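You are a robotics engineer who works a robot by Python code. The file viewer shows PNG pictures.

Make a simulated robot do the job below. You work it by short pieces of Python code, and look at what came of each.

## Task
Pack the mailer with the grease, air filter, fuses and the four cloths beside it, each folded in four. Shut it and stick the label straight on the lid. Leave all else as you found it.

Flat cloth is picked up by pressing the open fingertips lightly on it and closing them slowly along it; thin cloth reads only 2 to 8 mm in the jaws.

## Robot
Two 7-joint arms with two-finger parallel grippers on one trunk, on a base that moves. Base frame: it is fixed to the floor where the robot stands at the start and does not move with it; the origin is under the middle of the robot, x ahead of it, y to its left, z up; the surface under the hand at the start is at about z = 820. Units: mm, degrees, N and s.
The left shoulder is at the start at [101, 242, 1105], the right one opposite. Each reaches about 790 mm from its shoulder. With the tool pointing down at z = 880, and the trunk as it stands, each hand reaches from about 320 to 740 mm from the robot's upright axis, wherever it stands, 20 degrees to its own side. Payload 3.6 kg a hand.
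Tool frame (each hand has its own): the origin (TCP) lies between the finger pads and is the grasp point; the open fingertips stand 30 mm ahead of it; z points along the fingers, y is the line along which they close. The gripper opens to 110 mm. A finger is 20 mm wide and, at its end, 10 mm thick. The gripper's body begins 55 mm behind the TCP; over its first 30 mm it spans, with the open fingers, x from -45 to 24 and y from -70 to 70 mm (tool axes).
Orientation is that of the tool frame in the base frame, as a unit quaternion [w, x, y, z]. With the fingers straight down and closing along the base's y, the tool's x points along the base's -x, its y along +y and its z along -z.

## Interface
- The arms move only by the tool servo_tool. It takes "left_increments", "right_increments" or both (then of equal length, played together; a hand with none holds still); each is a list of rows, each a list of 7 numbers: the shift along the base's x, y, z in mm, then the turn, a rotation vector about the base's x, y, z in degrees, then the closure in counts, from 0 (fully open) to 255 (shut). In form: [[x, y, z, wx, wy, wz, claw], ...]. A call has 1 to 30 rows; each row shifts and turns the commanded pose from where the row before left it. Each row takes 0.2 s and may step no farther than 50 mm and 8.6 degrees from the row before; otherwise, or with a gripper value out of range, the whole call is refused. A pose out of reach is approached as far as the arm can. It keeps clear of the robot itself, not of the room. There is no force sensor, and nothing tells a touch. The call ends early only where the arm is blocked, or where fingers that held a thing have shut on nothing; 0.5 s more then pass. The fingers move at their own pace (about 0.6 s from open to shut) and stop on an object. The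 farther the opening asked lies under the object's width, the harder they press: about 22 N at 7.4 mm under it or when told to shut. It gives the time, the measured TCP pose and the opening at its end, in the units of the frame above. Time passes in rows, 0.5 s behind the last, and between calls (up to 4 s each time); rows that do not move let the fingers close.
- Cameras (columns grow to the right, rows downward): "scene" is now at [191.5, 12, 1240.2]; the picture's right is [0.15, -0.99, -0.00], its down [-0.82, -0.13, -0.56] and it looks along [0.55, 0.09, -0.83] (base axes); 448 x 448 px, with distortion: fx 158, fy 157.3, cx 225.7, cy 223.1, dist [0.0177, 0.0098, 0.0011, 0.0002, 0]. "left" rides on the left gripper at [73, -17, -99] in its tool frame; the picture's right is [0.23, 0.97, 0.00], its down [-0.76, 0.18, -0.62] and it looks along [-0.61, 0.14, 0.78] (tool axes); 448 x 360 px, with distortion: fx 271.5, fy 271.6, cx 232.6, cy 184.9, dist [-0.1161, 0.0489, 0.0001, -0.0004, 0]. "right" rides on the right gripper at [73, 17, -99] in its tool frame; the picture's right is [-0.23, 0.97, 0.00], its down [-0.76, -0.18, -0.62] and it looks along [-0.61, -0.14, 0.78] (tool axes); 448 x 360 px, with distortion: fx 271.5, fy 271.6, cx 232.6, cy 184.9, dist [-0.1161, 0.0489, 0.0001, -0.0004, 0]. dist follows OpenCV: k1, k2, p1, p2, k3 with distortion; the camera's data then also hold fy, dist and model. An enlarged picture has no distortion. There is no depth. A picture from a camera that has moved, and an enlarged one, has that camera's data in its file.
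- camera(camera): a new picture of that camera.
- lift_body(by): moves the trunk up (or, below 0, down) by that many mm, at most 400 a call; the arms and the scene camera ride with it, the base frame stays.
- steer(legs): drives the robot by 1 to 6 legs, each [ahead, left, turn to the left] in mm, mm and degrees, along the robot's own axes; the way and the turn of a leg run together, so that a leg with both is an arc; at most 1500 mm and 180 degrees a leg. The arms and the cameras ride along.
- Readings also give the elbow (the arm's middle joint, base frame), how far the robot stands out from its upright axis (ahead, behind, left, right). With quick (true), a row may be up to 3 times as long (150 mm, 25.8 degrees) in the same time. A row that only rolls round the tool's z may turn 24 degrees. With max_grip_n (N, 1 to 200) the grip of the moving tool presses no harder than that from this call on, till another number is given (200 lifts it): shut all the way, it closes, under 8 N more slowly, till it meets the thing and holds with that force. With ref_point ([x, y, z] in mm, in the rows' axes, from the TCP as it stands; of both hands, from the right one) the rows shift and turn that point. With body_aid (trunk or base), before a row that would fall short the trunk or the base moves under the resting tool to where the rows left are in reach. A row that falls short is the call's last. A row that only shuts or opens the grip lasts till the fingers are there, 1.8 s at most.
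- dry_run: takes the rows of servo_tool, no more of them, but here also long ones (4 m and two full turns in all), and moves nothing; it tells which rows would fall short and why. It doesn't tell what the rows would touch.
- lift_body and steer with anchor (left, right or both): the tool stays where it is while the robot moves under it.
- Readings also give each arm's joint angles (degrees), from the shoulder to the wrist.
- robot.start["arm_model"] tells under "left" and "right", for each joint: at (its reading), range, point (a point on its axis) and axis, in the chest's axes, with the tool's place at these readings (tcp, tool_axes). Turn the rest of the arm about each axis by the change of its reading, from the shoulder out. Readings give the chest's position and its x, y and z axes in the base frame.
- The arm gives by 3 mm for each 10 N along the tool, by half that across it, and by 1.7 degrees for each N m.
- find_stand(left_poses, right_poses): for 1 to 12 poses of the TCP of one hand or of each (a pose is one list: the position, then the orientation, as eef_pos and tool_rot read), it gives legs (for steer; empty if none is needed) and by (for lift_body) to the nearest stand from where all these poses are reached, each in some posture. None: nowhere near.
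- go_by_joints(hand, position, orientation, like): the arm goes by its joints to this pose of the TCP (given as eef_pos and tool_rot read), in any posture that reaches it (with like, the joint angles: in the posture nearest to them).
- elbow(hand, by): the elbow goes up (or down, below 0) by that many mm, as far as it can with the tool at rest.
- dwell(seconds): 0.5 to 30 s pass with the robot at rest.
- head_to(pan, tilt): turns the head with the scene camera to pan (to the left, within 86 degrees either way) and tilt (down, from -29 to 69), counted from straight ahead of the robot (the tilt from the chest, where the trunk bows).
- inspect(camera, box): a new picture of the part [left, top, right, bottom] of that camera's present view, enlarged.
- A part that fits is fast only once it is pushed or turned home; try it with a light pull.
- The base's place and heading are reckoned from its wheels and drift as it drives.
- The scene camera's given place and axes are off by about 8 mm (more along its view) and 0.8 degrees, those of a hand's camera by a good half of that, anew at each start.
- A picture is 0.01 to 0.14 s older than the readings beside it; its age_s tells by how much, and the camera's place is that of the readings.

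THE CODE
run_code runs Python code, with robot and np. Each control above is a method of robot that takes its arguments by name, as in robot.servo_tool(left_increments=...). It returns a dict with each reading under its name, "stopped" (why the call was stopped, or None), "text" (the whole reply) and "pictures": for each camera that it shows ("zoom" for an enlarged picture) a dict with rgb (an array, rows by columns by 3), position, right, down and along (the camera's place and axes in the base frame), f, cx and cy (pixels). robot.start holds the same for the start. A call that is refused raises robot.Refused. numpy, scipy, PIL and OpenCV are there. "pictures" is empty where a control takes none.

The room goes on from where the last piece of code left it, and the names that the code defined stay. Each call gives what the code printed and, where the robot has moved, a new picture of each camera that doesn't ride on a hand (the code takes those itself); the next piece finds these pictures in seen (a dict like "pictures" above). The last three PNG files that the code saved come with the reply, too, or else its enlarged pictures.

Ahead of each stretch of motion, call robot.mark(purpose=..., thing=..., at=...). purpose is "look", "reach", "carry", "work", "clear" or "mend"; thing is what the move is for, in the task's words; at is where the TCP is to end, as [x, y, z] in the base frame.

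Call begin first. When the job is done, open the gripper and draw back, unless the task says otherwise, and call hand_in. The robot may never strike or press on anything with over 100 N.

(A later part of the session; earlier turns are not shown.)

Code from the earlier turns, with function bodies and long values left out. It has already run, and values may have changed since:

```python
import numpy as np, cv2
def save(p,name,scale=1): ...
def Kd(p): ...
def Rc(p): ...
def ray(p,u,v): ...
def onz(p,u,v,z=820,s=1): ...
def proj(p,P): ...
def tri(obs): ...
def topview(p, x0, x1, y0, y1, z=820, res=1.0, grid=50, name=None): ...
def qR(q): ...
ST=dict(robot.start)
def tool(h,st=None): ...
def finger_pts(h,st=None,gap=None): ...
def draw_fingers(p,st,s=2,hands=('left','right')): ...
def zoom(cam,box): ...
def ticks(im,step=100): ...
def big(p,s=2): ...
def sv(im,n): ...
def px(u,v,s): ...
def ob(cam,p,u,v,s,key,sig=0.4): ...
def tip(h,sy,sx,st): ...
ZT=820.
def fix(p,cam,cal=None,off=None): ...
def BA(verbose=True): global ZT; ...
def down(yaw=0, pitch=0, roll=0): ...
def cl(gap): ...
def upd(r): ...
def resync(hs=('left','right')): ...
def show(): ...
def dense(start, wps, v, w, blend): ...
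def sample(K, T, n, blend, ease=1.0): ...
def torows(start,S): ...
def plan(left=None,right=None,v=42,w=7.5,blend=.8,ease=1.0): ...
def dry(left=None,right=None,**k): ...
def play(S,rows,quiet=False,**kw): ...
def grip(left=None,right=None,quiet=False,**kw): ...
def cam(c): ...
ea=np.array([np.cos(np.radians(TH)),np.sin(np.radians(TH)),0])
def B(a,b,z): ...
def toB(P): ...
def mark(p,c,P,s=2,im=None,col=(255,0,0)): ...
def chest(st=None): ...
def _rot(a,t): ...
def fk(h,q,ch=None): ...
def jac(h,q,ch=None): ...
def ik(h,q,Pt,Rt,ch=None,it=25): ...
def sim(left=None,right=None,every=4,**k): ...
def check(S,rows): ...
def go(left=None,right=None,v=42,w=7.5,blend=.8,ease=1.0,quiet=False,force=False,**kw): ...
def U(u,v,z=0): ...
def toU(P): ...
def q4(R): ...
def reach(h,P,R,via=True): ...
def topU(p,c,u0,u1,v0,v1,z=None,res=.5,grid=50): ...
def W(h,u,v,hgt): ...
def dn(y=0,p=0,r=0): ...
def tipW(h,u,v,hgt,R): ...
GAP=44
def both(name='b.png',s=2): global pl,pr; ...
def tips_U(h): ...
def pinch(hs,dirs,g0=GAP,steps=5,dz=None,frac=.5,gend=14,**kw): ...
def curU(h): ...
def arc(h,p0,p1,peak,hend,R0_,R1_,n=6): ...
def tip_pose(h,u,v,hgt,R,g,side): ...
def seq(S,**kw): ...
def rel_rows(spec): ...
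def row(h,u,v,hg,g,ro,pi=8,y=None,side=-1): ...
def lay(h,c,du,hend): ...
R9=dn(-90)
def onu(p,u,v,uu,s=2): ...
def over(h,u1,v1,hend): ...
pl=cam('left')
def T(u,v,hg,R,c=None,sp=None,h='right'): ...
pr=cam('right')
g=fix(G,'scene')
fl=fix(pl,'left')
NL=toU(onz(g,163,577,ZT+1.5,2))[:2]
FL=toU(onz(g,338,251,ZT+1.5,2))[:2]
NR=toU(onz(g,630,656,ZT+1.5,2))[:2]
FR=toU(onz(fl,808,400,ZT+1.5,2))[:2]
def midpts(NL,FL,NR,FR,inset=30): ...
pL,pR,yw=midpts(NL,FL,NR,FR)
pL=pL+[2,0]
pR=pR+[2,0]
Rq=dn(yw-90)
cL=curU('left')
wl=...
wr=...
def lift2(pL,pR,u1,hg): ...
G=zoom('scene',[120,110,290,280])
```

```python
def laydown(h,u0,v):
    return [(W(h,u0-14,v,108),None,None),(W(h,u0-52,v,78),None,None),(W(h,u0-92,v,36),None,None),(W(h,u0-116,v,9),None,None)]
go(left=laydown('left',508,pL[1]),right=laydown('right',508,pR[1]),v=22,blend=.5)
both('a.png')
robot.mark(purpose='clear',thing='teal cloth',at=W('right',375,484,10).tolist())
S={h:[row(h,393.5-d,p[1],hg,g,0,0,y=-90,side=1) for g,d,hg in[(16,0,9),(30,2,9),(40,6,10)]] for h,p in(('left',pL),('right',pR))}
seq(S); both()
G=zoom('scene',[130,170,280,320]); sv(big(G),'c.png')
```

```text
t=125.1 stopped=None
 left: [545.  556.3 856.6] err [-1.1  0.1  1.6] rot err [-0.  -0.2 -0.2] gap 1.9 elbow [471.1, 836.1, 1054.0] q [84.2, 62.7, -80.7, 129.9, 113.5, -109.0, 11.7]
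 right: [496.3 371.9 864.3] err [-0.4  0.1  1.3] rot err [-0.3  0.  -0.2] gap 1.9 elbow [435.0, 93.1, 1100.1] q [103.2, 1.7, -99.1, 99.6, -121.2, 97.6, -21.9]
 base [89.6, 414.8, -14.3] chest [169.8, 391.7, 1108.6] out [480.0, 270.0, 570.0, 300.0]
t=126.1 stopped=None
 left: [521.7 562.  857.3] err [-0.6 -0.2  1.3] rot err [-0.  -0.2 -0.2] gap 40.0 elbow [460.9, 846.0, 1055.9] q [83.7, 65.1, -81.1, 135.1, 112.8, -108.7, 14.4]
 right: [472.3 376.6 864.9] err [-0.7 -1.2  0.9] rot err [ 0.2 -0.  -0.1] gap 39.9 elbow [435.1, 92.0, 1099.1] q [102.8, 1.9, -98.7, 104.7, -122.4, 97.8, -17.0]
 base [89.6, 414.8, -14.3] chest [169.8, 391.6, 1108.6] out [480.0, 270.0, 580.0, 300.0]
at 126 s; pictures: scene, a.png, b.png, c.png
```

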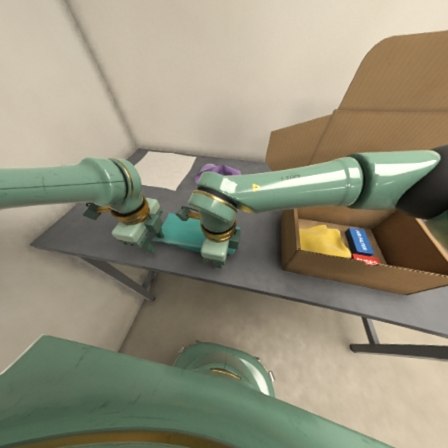

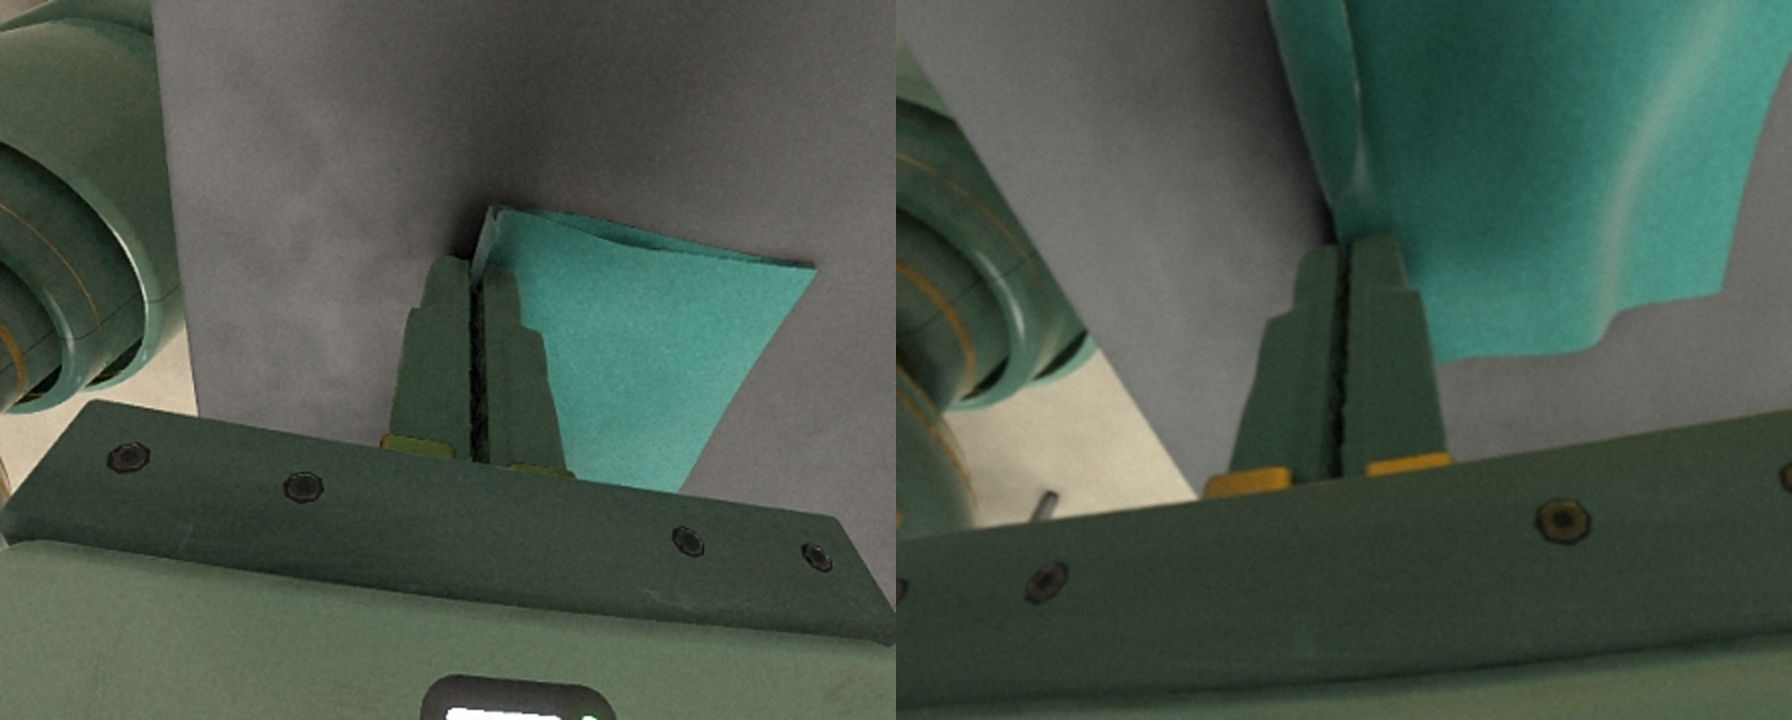

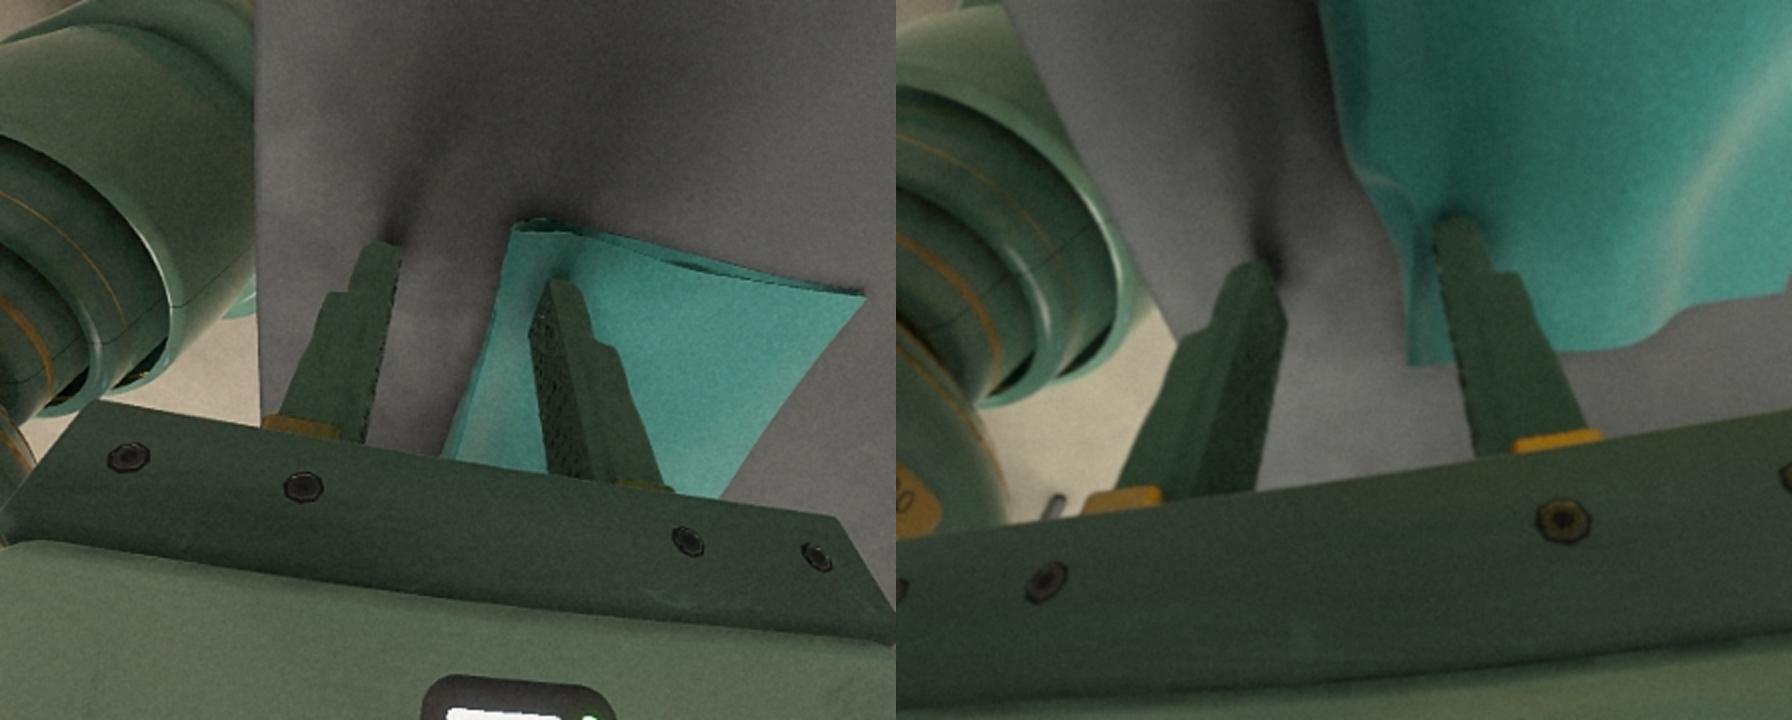

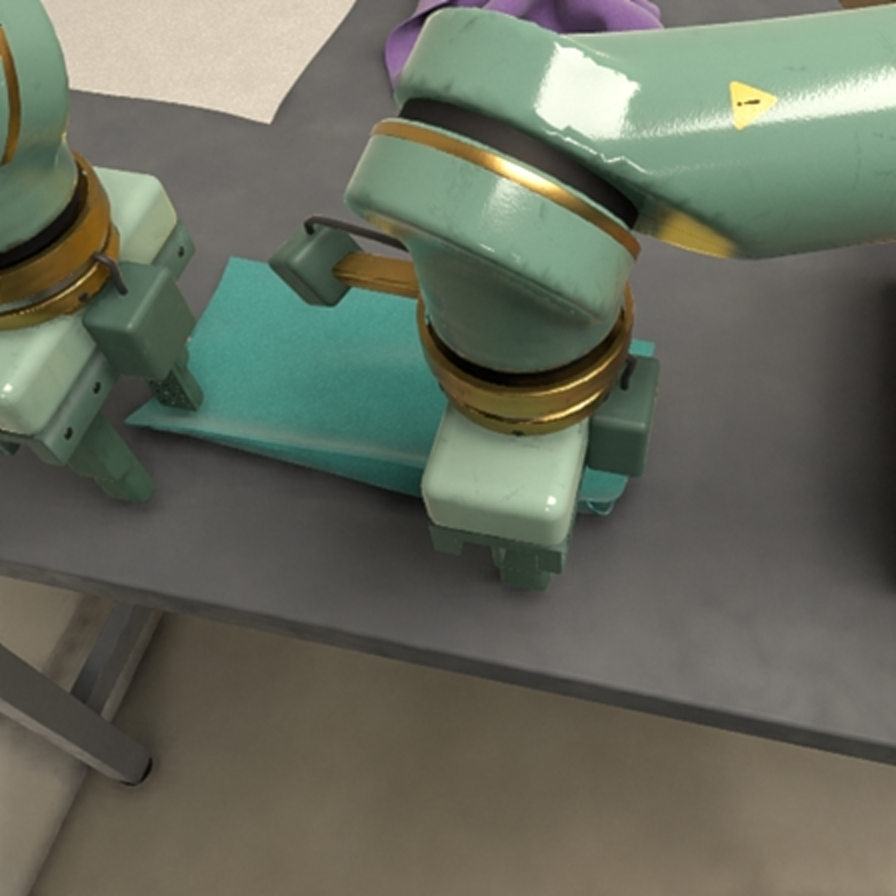

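```python
cL,cR=curU('left'),curU('right')
robot.mark(purpose='reach',thing='teal cloth, middle of the strip',at=W('right',440,578,0).tolist())
wl=[(W('left',cL[0],cL[1],35),None,None),(W('left',540,790,110),dn(-45),cl(100))]
wr=[(W('right',cR[0],cR[1],35),None,None),(W('right',430,530,100),dn(-30),cl(52)),(W('right',436,572,90),dn(0),cl(52))]
go(left=wl,right=wr)
both()
G=zoom('scene',[140,170,270,300]); sv(np.hstack([topU(G,'scene',330,600,420,740,z=ZT+4,res=.4),topU(pr,'right',330,600,420,740,z=ZT+4,res=.4)]),'a.png')
Z=zoom('scene',[200,205,260,265]); sv(big(Z),'c.png')
```

```text
t=129.5 stopped=None
 left: [717.9 633.7 957.1] err [-0.5 -0.1  1.1] rot err [-0.1  0.2 -0. ] gap 101.1 elbow [495.1, 814.1, 1105.0] q [101.7, 57.9, -80.1, 88.4, 131.4, -122.3, 27.9]
 right: [560.8 445.8 944.8] err [-0.1 -0.1  0.8] rot err [ 0.2 -0.1  0.2] gap 51.9 elbow [432.1, 188.0, 1171.0] q [117.3, -15.3, -100.8, 71.0, -101.7, 97.0, -126.3]
 base [89.6, 414.8, -14.3] chest [170.0, 391.7, 1108.5] out [610.0, 270.0, 560.0, 310.0]
at 130 s; pictures: scene, b.png, a.png, c.png
```

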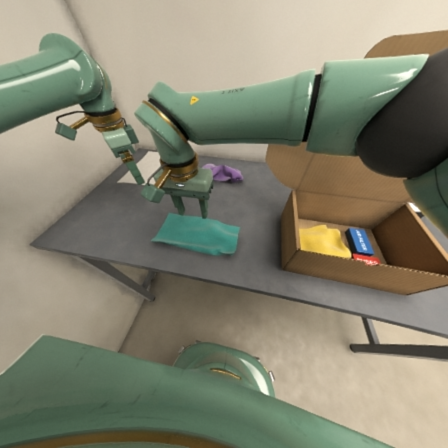

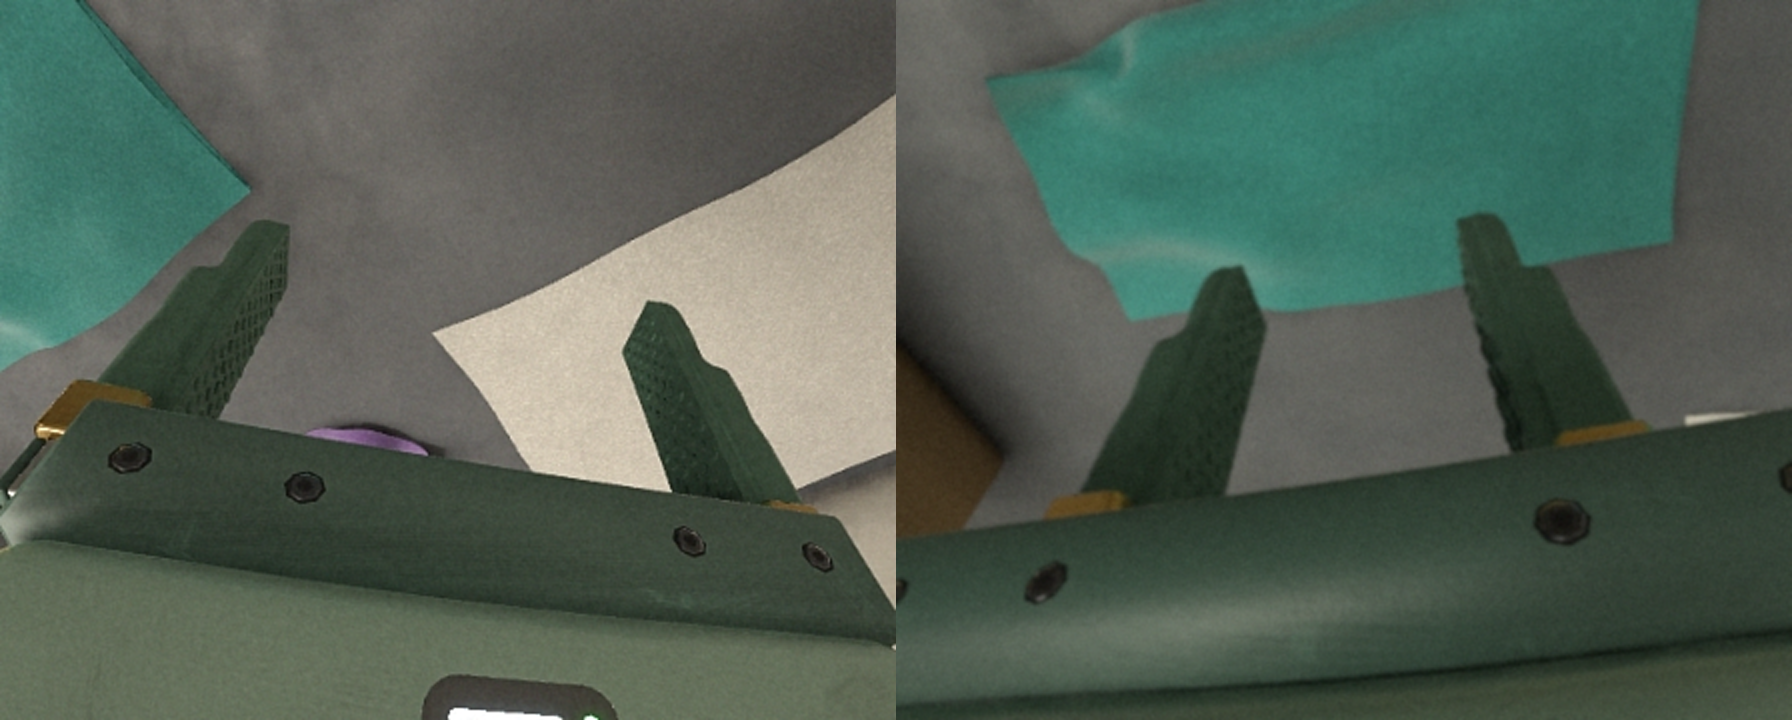

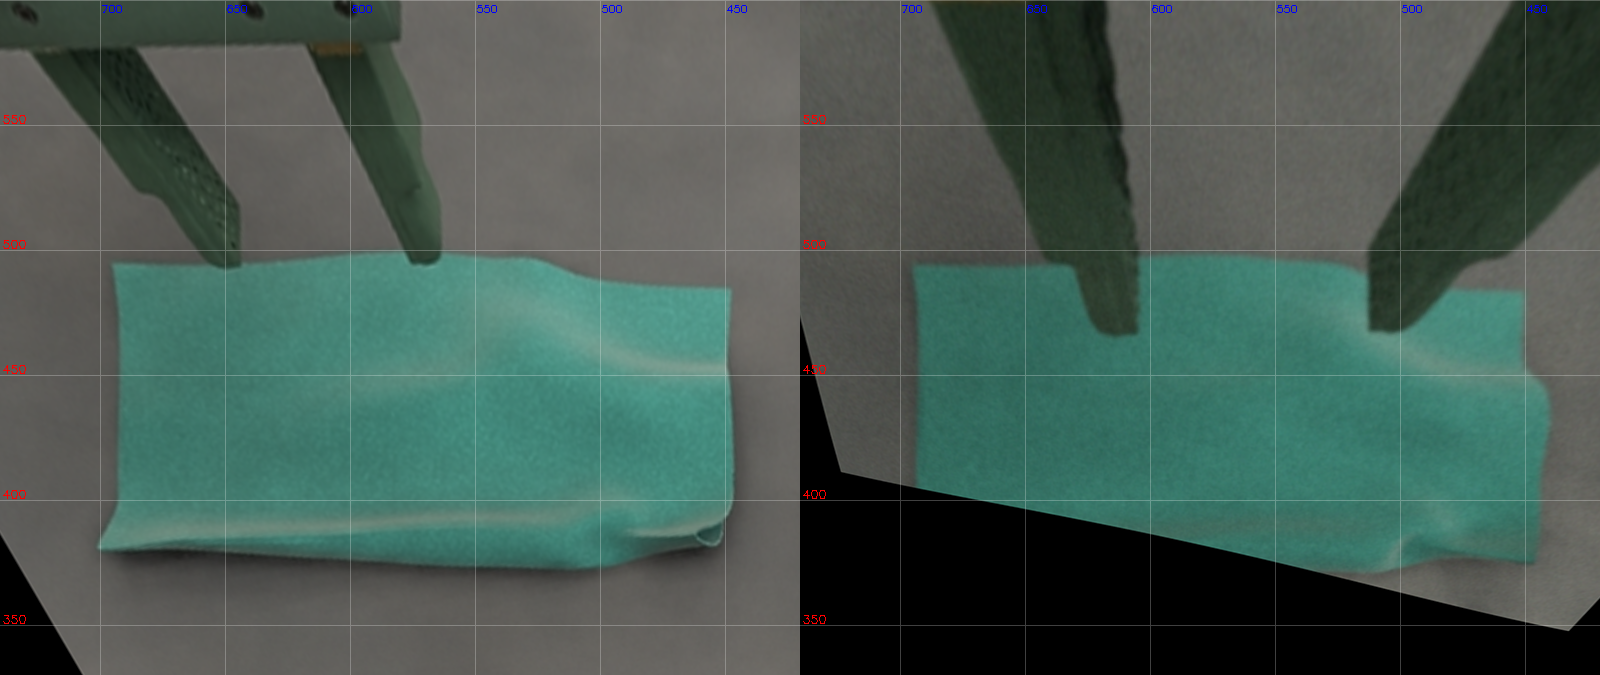

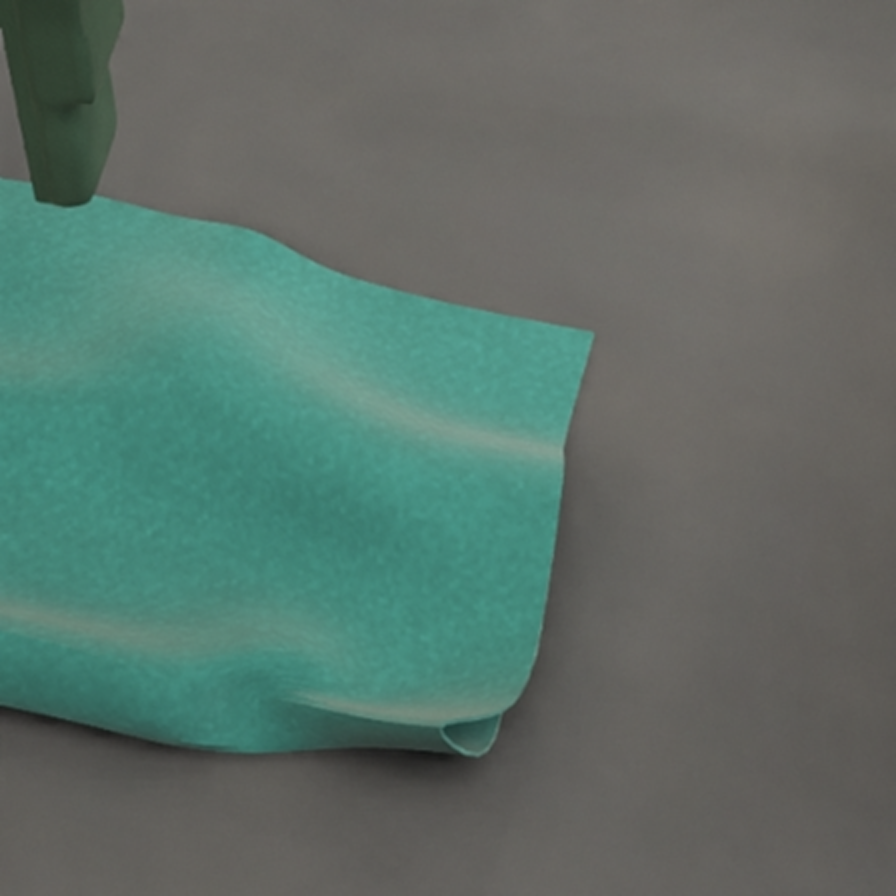

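```python
pR=(434,571)
go(right=[(W('right',*pR,14),dn(-1),cl(58)),(W('right',*pR,-1.5),None,None,8)],v=30,quiet=True)
robot.mark(purpose='work',thing='teal cloth, second fold',at=W('right',440,540,170).tolist())
r=pinch(('right',),dict(right=ea),g0=58,steps=7,frac=0)
p1=cam('right')
go(right=[(W('right',*pR,100),None,None),(W('right',440,545,170),None,None)],v=22)
pr=cam('right'); sv(np.hstack([big(p1),big(pr)]),'b.png')
G=zoom('scene',[150,150,270,270]); sv(big(G),'c.png')
```

```text
t=134.5 stopped=None
 left: [717.4 633.7 957.3] err [-1.  -0.1  1.3] rot err [-0.1  0.1 -0. ] gap 101.1 elbow [495.0, 814.2, 1104.0] q [101.9, 58.0, -80.1, 88.6, 131.5, -122.5, 28.0]
 right: [558.2 445.4 855.6] err [-0.5 -0.1  3.1] rot err [ 0.1 -0.4  0. ] gap 11.1 elbow [439.0, 190.1, 1113.9] q [106.8, -16.2, -105.8, 70.9, -107.7, 89.7, -120.2]
 base [89.6, 414.8, -14.3] chest [170.1, 391.5, 1107.7] out [610.0, 270.0, 560.0, 310.0]
t=136.9 stopped=None
 left: [717.7 634.  957. ] err [-0.7  0.2  1. ] rot err [-0.1  0.1 -0. ] gap 101.1 elbow [495.0, 814.9, 1104.0] q [101.9, 58.0, -80.1, 88.6, 131.5, -122.5, 28.0]
 right: [ 558.2  418.4 1024.8] err [ 0.1 -0.4  0.8] rot err [ 0.2 -0.3  0.4] gap 10.8 elbow [419.1, 163.1, 1220.0] q [126.5, -10.1, -96.8, 73.4, -97.8, 104.5, -131.2]
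 base [89.6, 414.8, -14.3] chest [170.6, 391.8, 1107.6] out [610.0, 270.0, 560.0, 300.0]
at 138 s; pictures: scene, b.png, c.png
```

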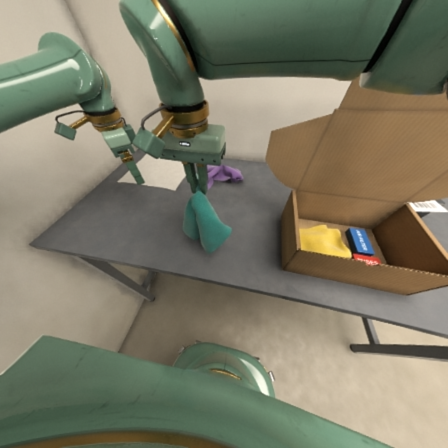

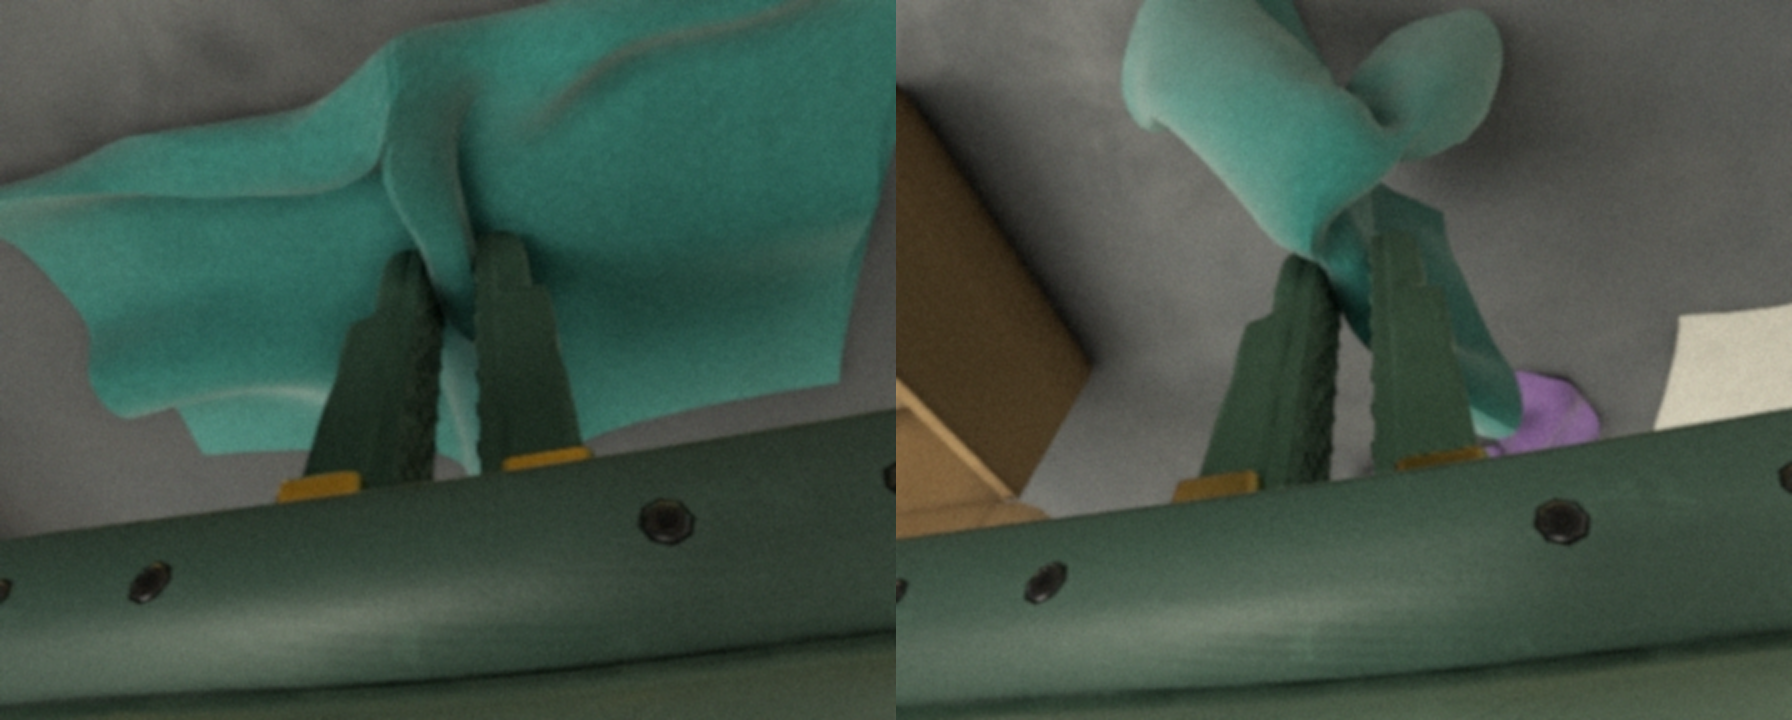

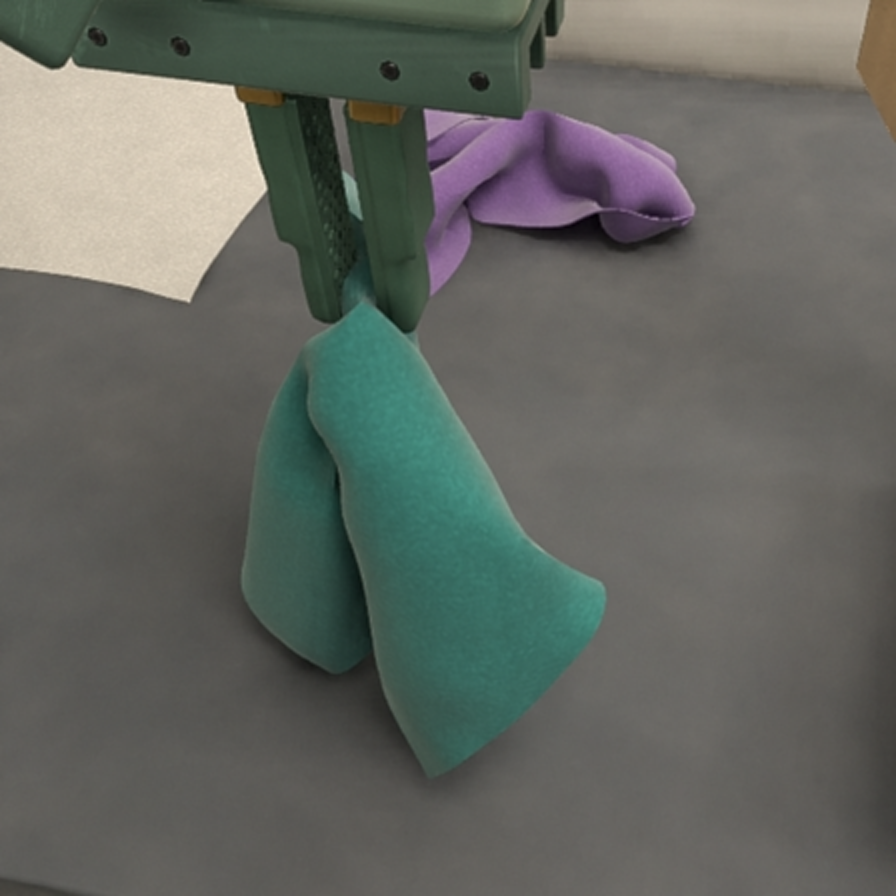

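```python
pl=cam('left'); sv(big(pl),'a.png'); Z=zoom('right',[90,0,370,224]); sv(big(Z),'b.png'); G=zoom('scene',[170,170,250,260]); sv(big(G),'c.png')
g=fix(G,'scene')
```

```text
at 138 s; pictures: a.png, b.png, c.png
```

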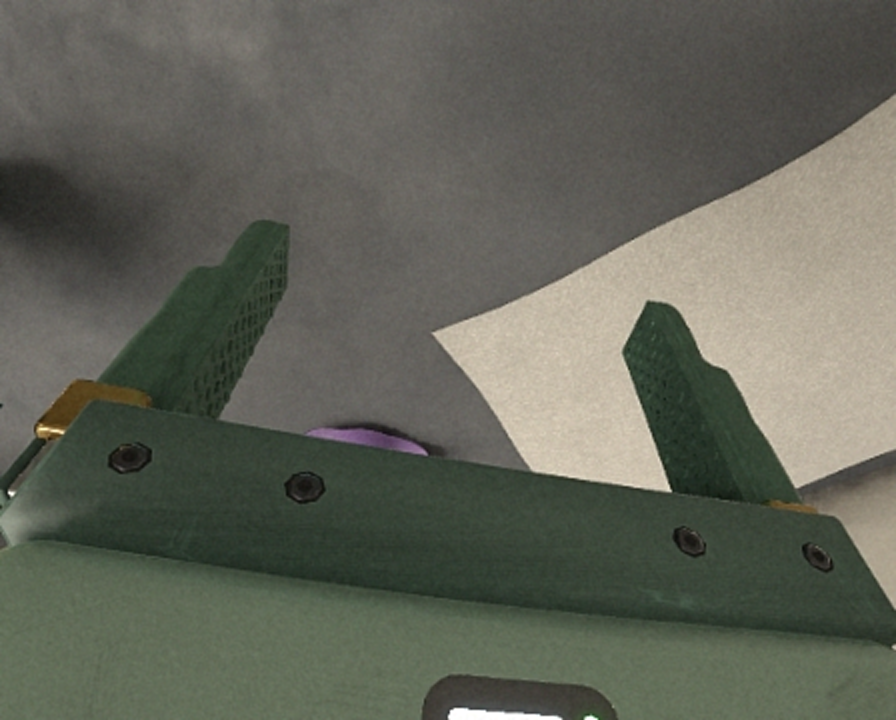

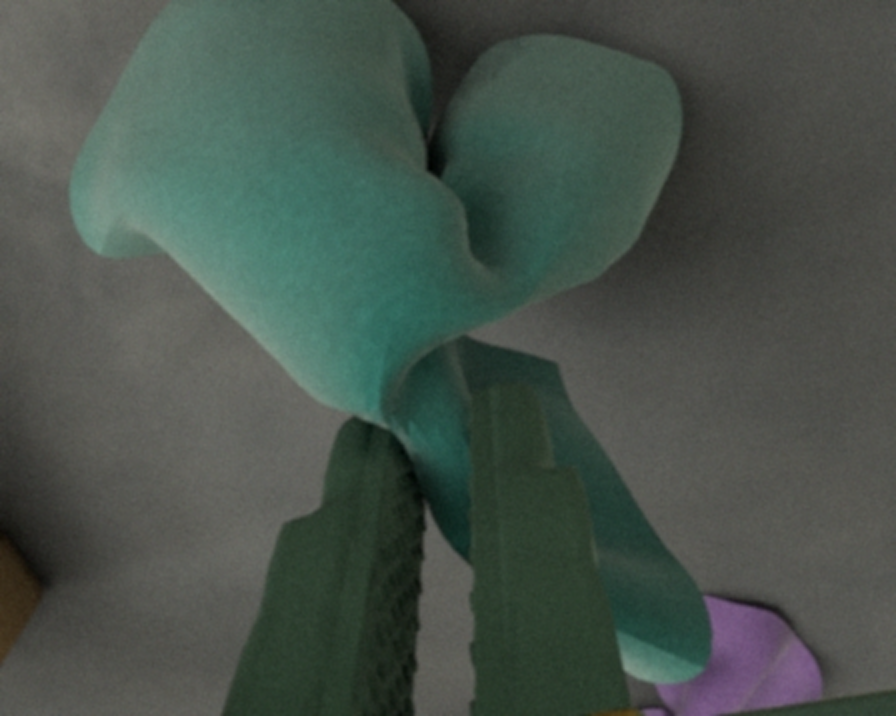

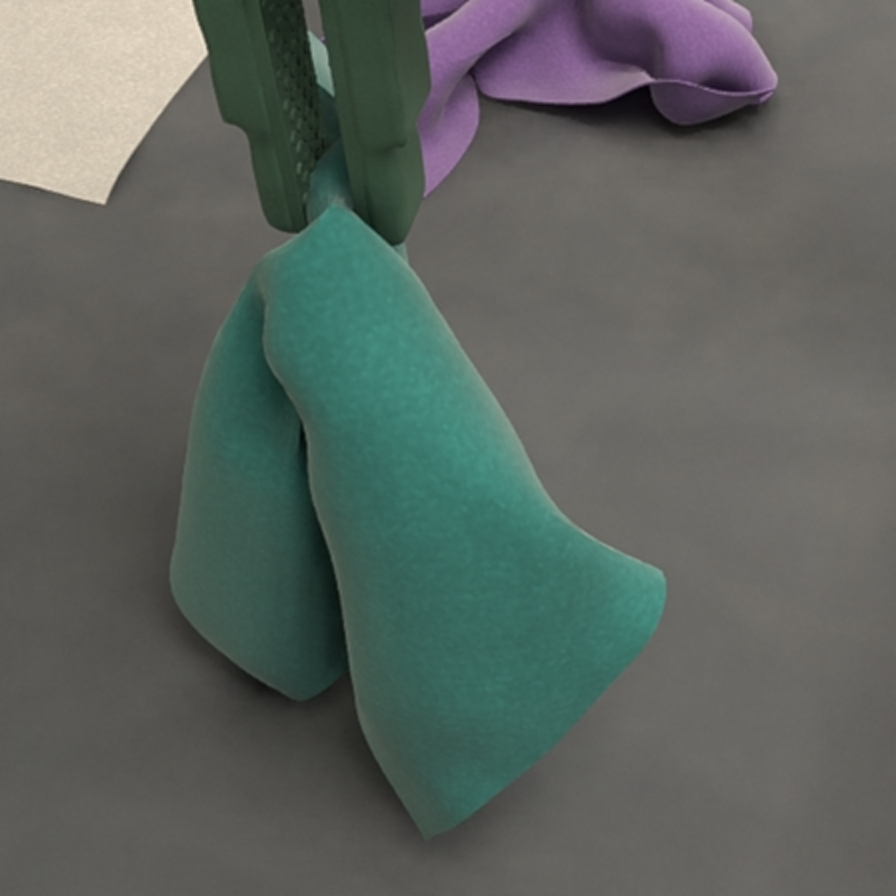

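```python
robot.mark(purpose='mend',thing='teal cloth, take a corner to spread it again',at=tipW('left',455,670,140,dn(-90,35)).tolist())
wl=[T(455,670,140,dn(-90,35),cl(70),h='left')]; wr=[(W('right',450,525,240),None,None)]
sim(left=wl,right=wr,every=50)
go(left=wl,right=wr,v=30)
print(toU(np.array(ST['left_elbow'])))
both()
G=zoom('scene',[150,110,290,250]); sv(big(G),'c.png')
```

```text
l 8 [611. 555. 981.] q [ 85.  71. -62. 110. 144. -96. -22.] elb [ 443.  866. 1076.] err 0.1
r 8 [ 563.  397. 1094.] q [ 134.   -8.  -96.   68.  -95.  113. -141.] elb [ 401.  158. 1257.] err 0.0
t=140.7 stopped=None
 left: [611.  555.3 982.2] err [0.2 0.3 1.6] rot err [-0.1  0.1  0. ] gap 71.1 elbow [442.1, 866.1, 1075.9] q [84.5, 70.5, -61.0, 110.1, 144.6, -96.4, -21.8]
 right: [ 562.   397.4 1094.7] err [-0.9  0.5  0.7] rot err [ 0.2 -0.1  0. ] gap 10.8 elbow [399.8, 157.0, 1258.1] q [134.2, -8.0, -95.8, 68.5, -94.5, 112.3, -140.4]
 base [89.7, 414.8, -14.3] chest [170.5, 391.7, 1107.6] out [520.0, 270.0, 600.0, 300.0]
[ 216.1  948.1 1075.9]
at 141 s; pictures: scene, b.png, c.png
```

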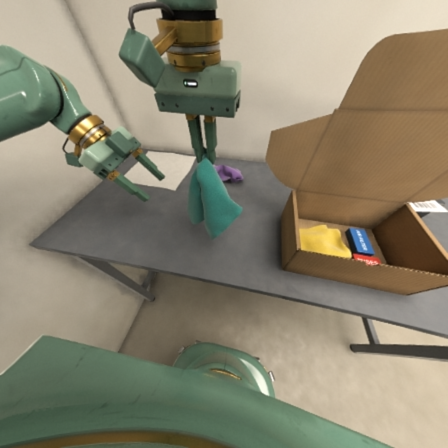

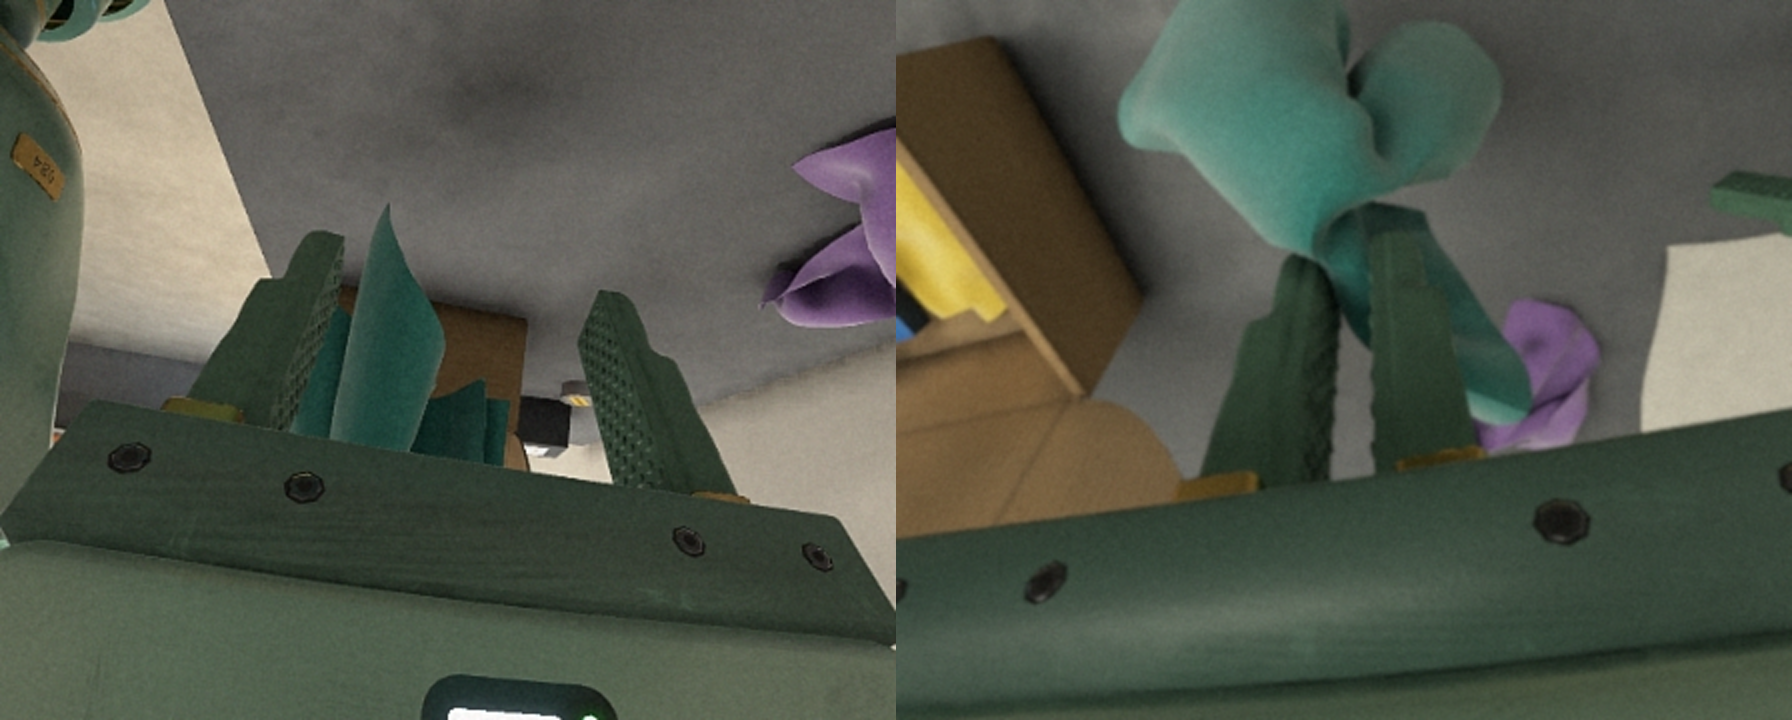

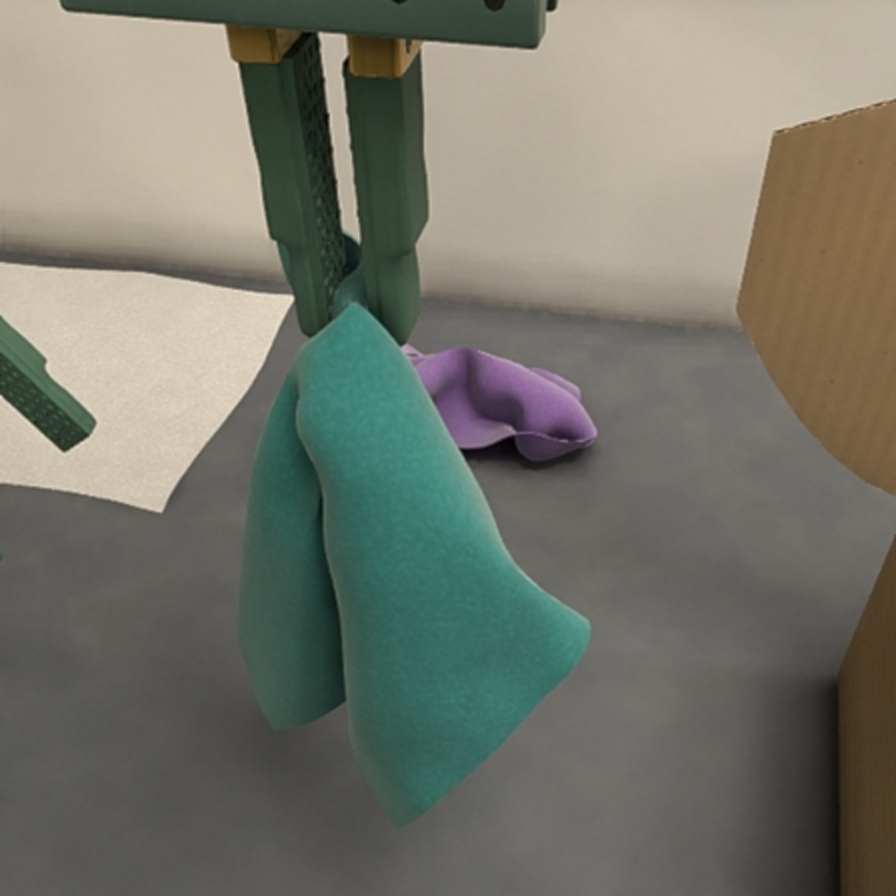

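```python
fl=fix(pl,'left'); g=fix(G,'scene'); fr=fix(pr,'right')
X,e=tri([(fl,388,203,2),(g,275,729,2)]); print('left tip',toU(X)-[0,0,ZT],e)
X,e=tri([(fl,338,305,2),(g,398,828,2)]); print('right tip?',toU(X)-[0,0,ZT],e)
Z=zoom('left',[140,90,290,240]); Zg=zoom('left',[250,170,320,226]); sv(np.hstack([big(Z),big(Zg)]),'a.png')
print(toU(onz(fl,574,381,ZT+1,2)))
```

```text
left tip [423.7 574.7  59.6] [2.7, 2.7]
right tip? [389.8 502.2  81. ] [11.6, 11.6]
[669.7 175.7 819.9]
at 141 s; pictures: a.png
```

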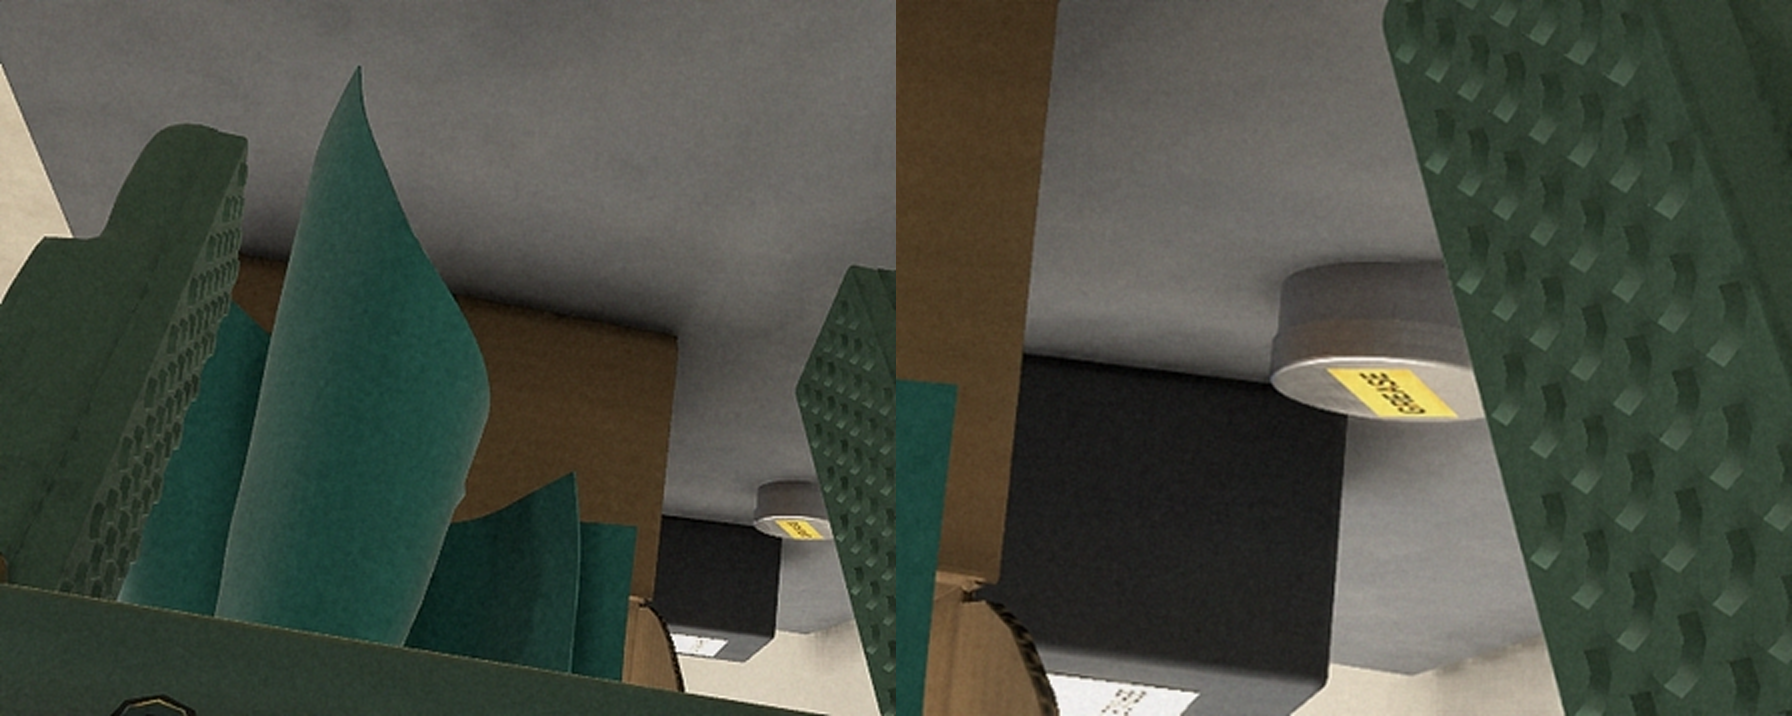

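```python
Ra=dn(-135,50); ax=toU(Ra.apply([0,0,1]))
tipA=np.array([424,575,57.]); tg=tipA+np.array([-7,-7,7])
pre=tg-ax*45
wl=[T(*pre,Ra,cl(60),h='left')]
sim(left=wl,every=50)
go(left=wl,v=30)
both(); G=zoom('scene',[150,150,250,250]); sv(big(G),'c.png')
```

```text
l 6 [595. 482. 931.] q [  87.   53.  -78.   88.  163. -108.  -58.] elb [ 505.  795. 1052.] err 39.3
l 7 [594. 478. 928.] q [  70.   45.  -50.   87.  163. -131.  -39.] elb [502. 766. 989.] err 30.8
Traceback (most recent call last):
  File "code74", line 6, in <module>
    go(left=wl,v=30)
    ~~^^^^^^^^^^^^^^
  File "code16", line 34, in go
    if not force: check(S,rows)
                  ~~~~~^^^^^^^^
  File "code16", line 31, in check
    if 'fall short' in t or 'every row is in reach' not in t: raise RuntimeError(t)
                                                              ^^^^^^^^^^^^^^^^^^^^^
RuntimeError: left hand would fall short: row 7, 8 (row 7: joint 5 at its end (1 is at the shoulder); short by 9.0 mm and 5.0 degrees; another posture of the arm reaches the last pose; with body_aid the robot looks for a place from which the rows are in reach)
at 141 s; pictures: scene
```

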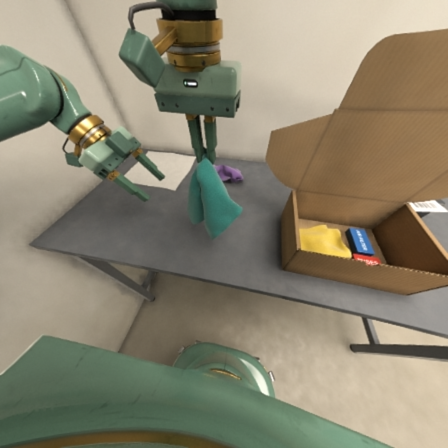

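```python
for y,p in[(-115,45),(-120,38),(-125,32),(-110,50)]:
    Ra=dn(y,p); ax=toU(Ra.apply([0,0,1])); hd=ax[:2]/np.linalg.norm(ax[:2]); tg=tipA+np.array([*(hd*9),5]); pre=tg-ax*45
    print(y,p); w=[T(*pre,Ra,cl(60),h='left'),T(*tg,Ra,cl(60),h='left')]; sim(left=w,every=50); dry(left=w)
```

```text
-115 45
l 5 [561. 463. 899.] q [ 73.  55. -64. 106. 144. -94. -42.] elb [ 485.  807. 1013.] err 0.0
6 rows: every row is in reach
-120 38
l 6 [560. 461. 902.] q [  77.   52.  -65.  107.  142. -100.  -37.] elb [ 497.  793. 1019.] err 0.0
7 rows: every row is in reach
-125 32
l 6 [558. 458. 903.] q [  80.   49.  -67.  108.  141. -106.  -35.] elb [ 507.  781. 1025.] err 0.0
7 rows: every row is in reach
-110 50
l 5 [561. 465. 897.] q [ 70.  57. -63. 107. 145. -87. -45.] elb [ 473.  820. 1010.] err 0.0
6 rows: every row is in reach
at 141 s; pictures: scene
```

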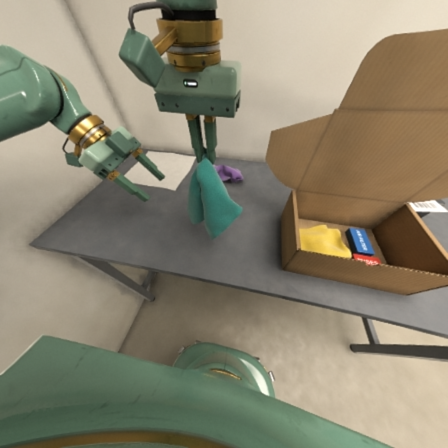

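```python
Ra=dn(-120,43); ax=toU(Ra.apply([0,0,1])); hd=ax[:2]/np.linalg.norm(ax[:2]); tg=tipA+np.array([*(hd*9),5]); pre=tg-ax*40
go(left=[T(*pre,Ra,cl(66),h='left')],v=30)
both(); G=zoom('scene',[150,150,250,250]); sv(big(G),'c.png')
```

```text
t=142.8 stopped=None
 left: [580.  481.5 930.9] err [-0.2 -0.1  1.7] rot err [-0.  -0.1 -0.1] gap 65.1 elbow [494.1, 801.0, 1030.9] q [79.0, 53.8, -63.6, 101.7, 152.4, -105.8, -40.4]
 right: [ 562.   397.3 1094.7] err [-0.9  0.4  0.7] rot err [ 0.2 -0.1  0. ] gap 10.8 elbow [399.8, 157.0, 1258.1] q [134.2, -8.0, -95.8, 68.5, -94.5, 112.3, -140.4]
 base [89.6, 414.8, -14.3] chest [170.5, 391.6, 1107.6] out [580.0, 270.0, 550.0, 300.0]
at 143 s; pictures: scene, b.png, c.png
```

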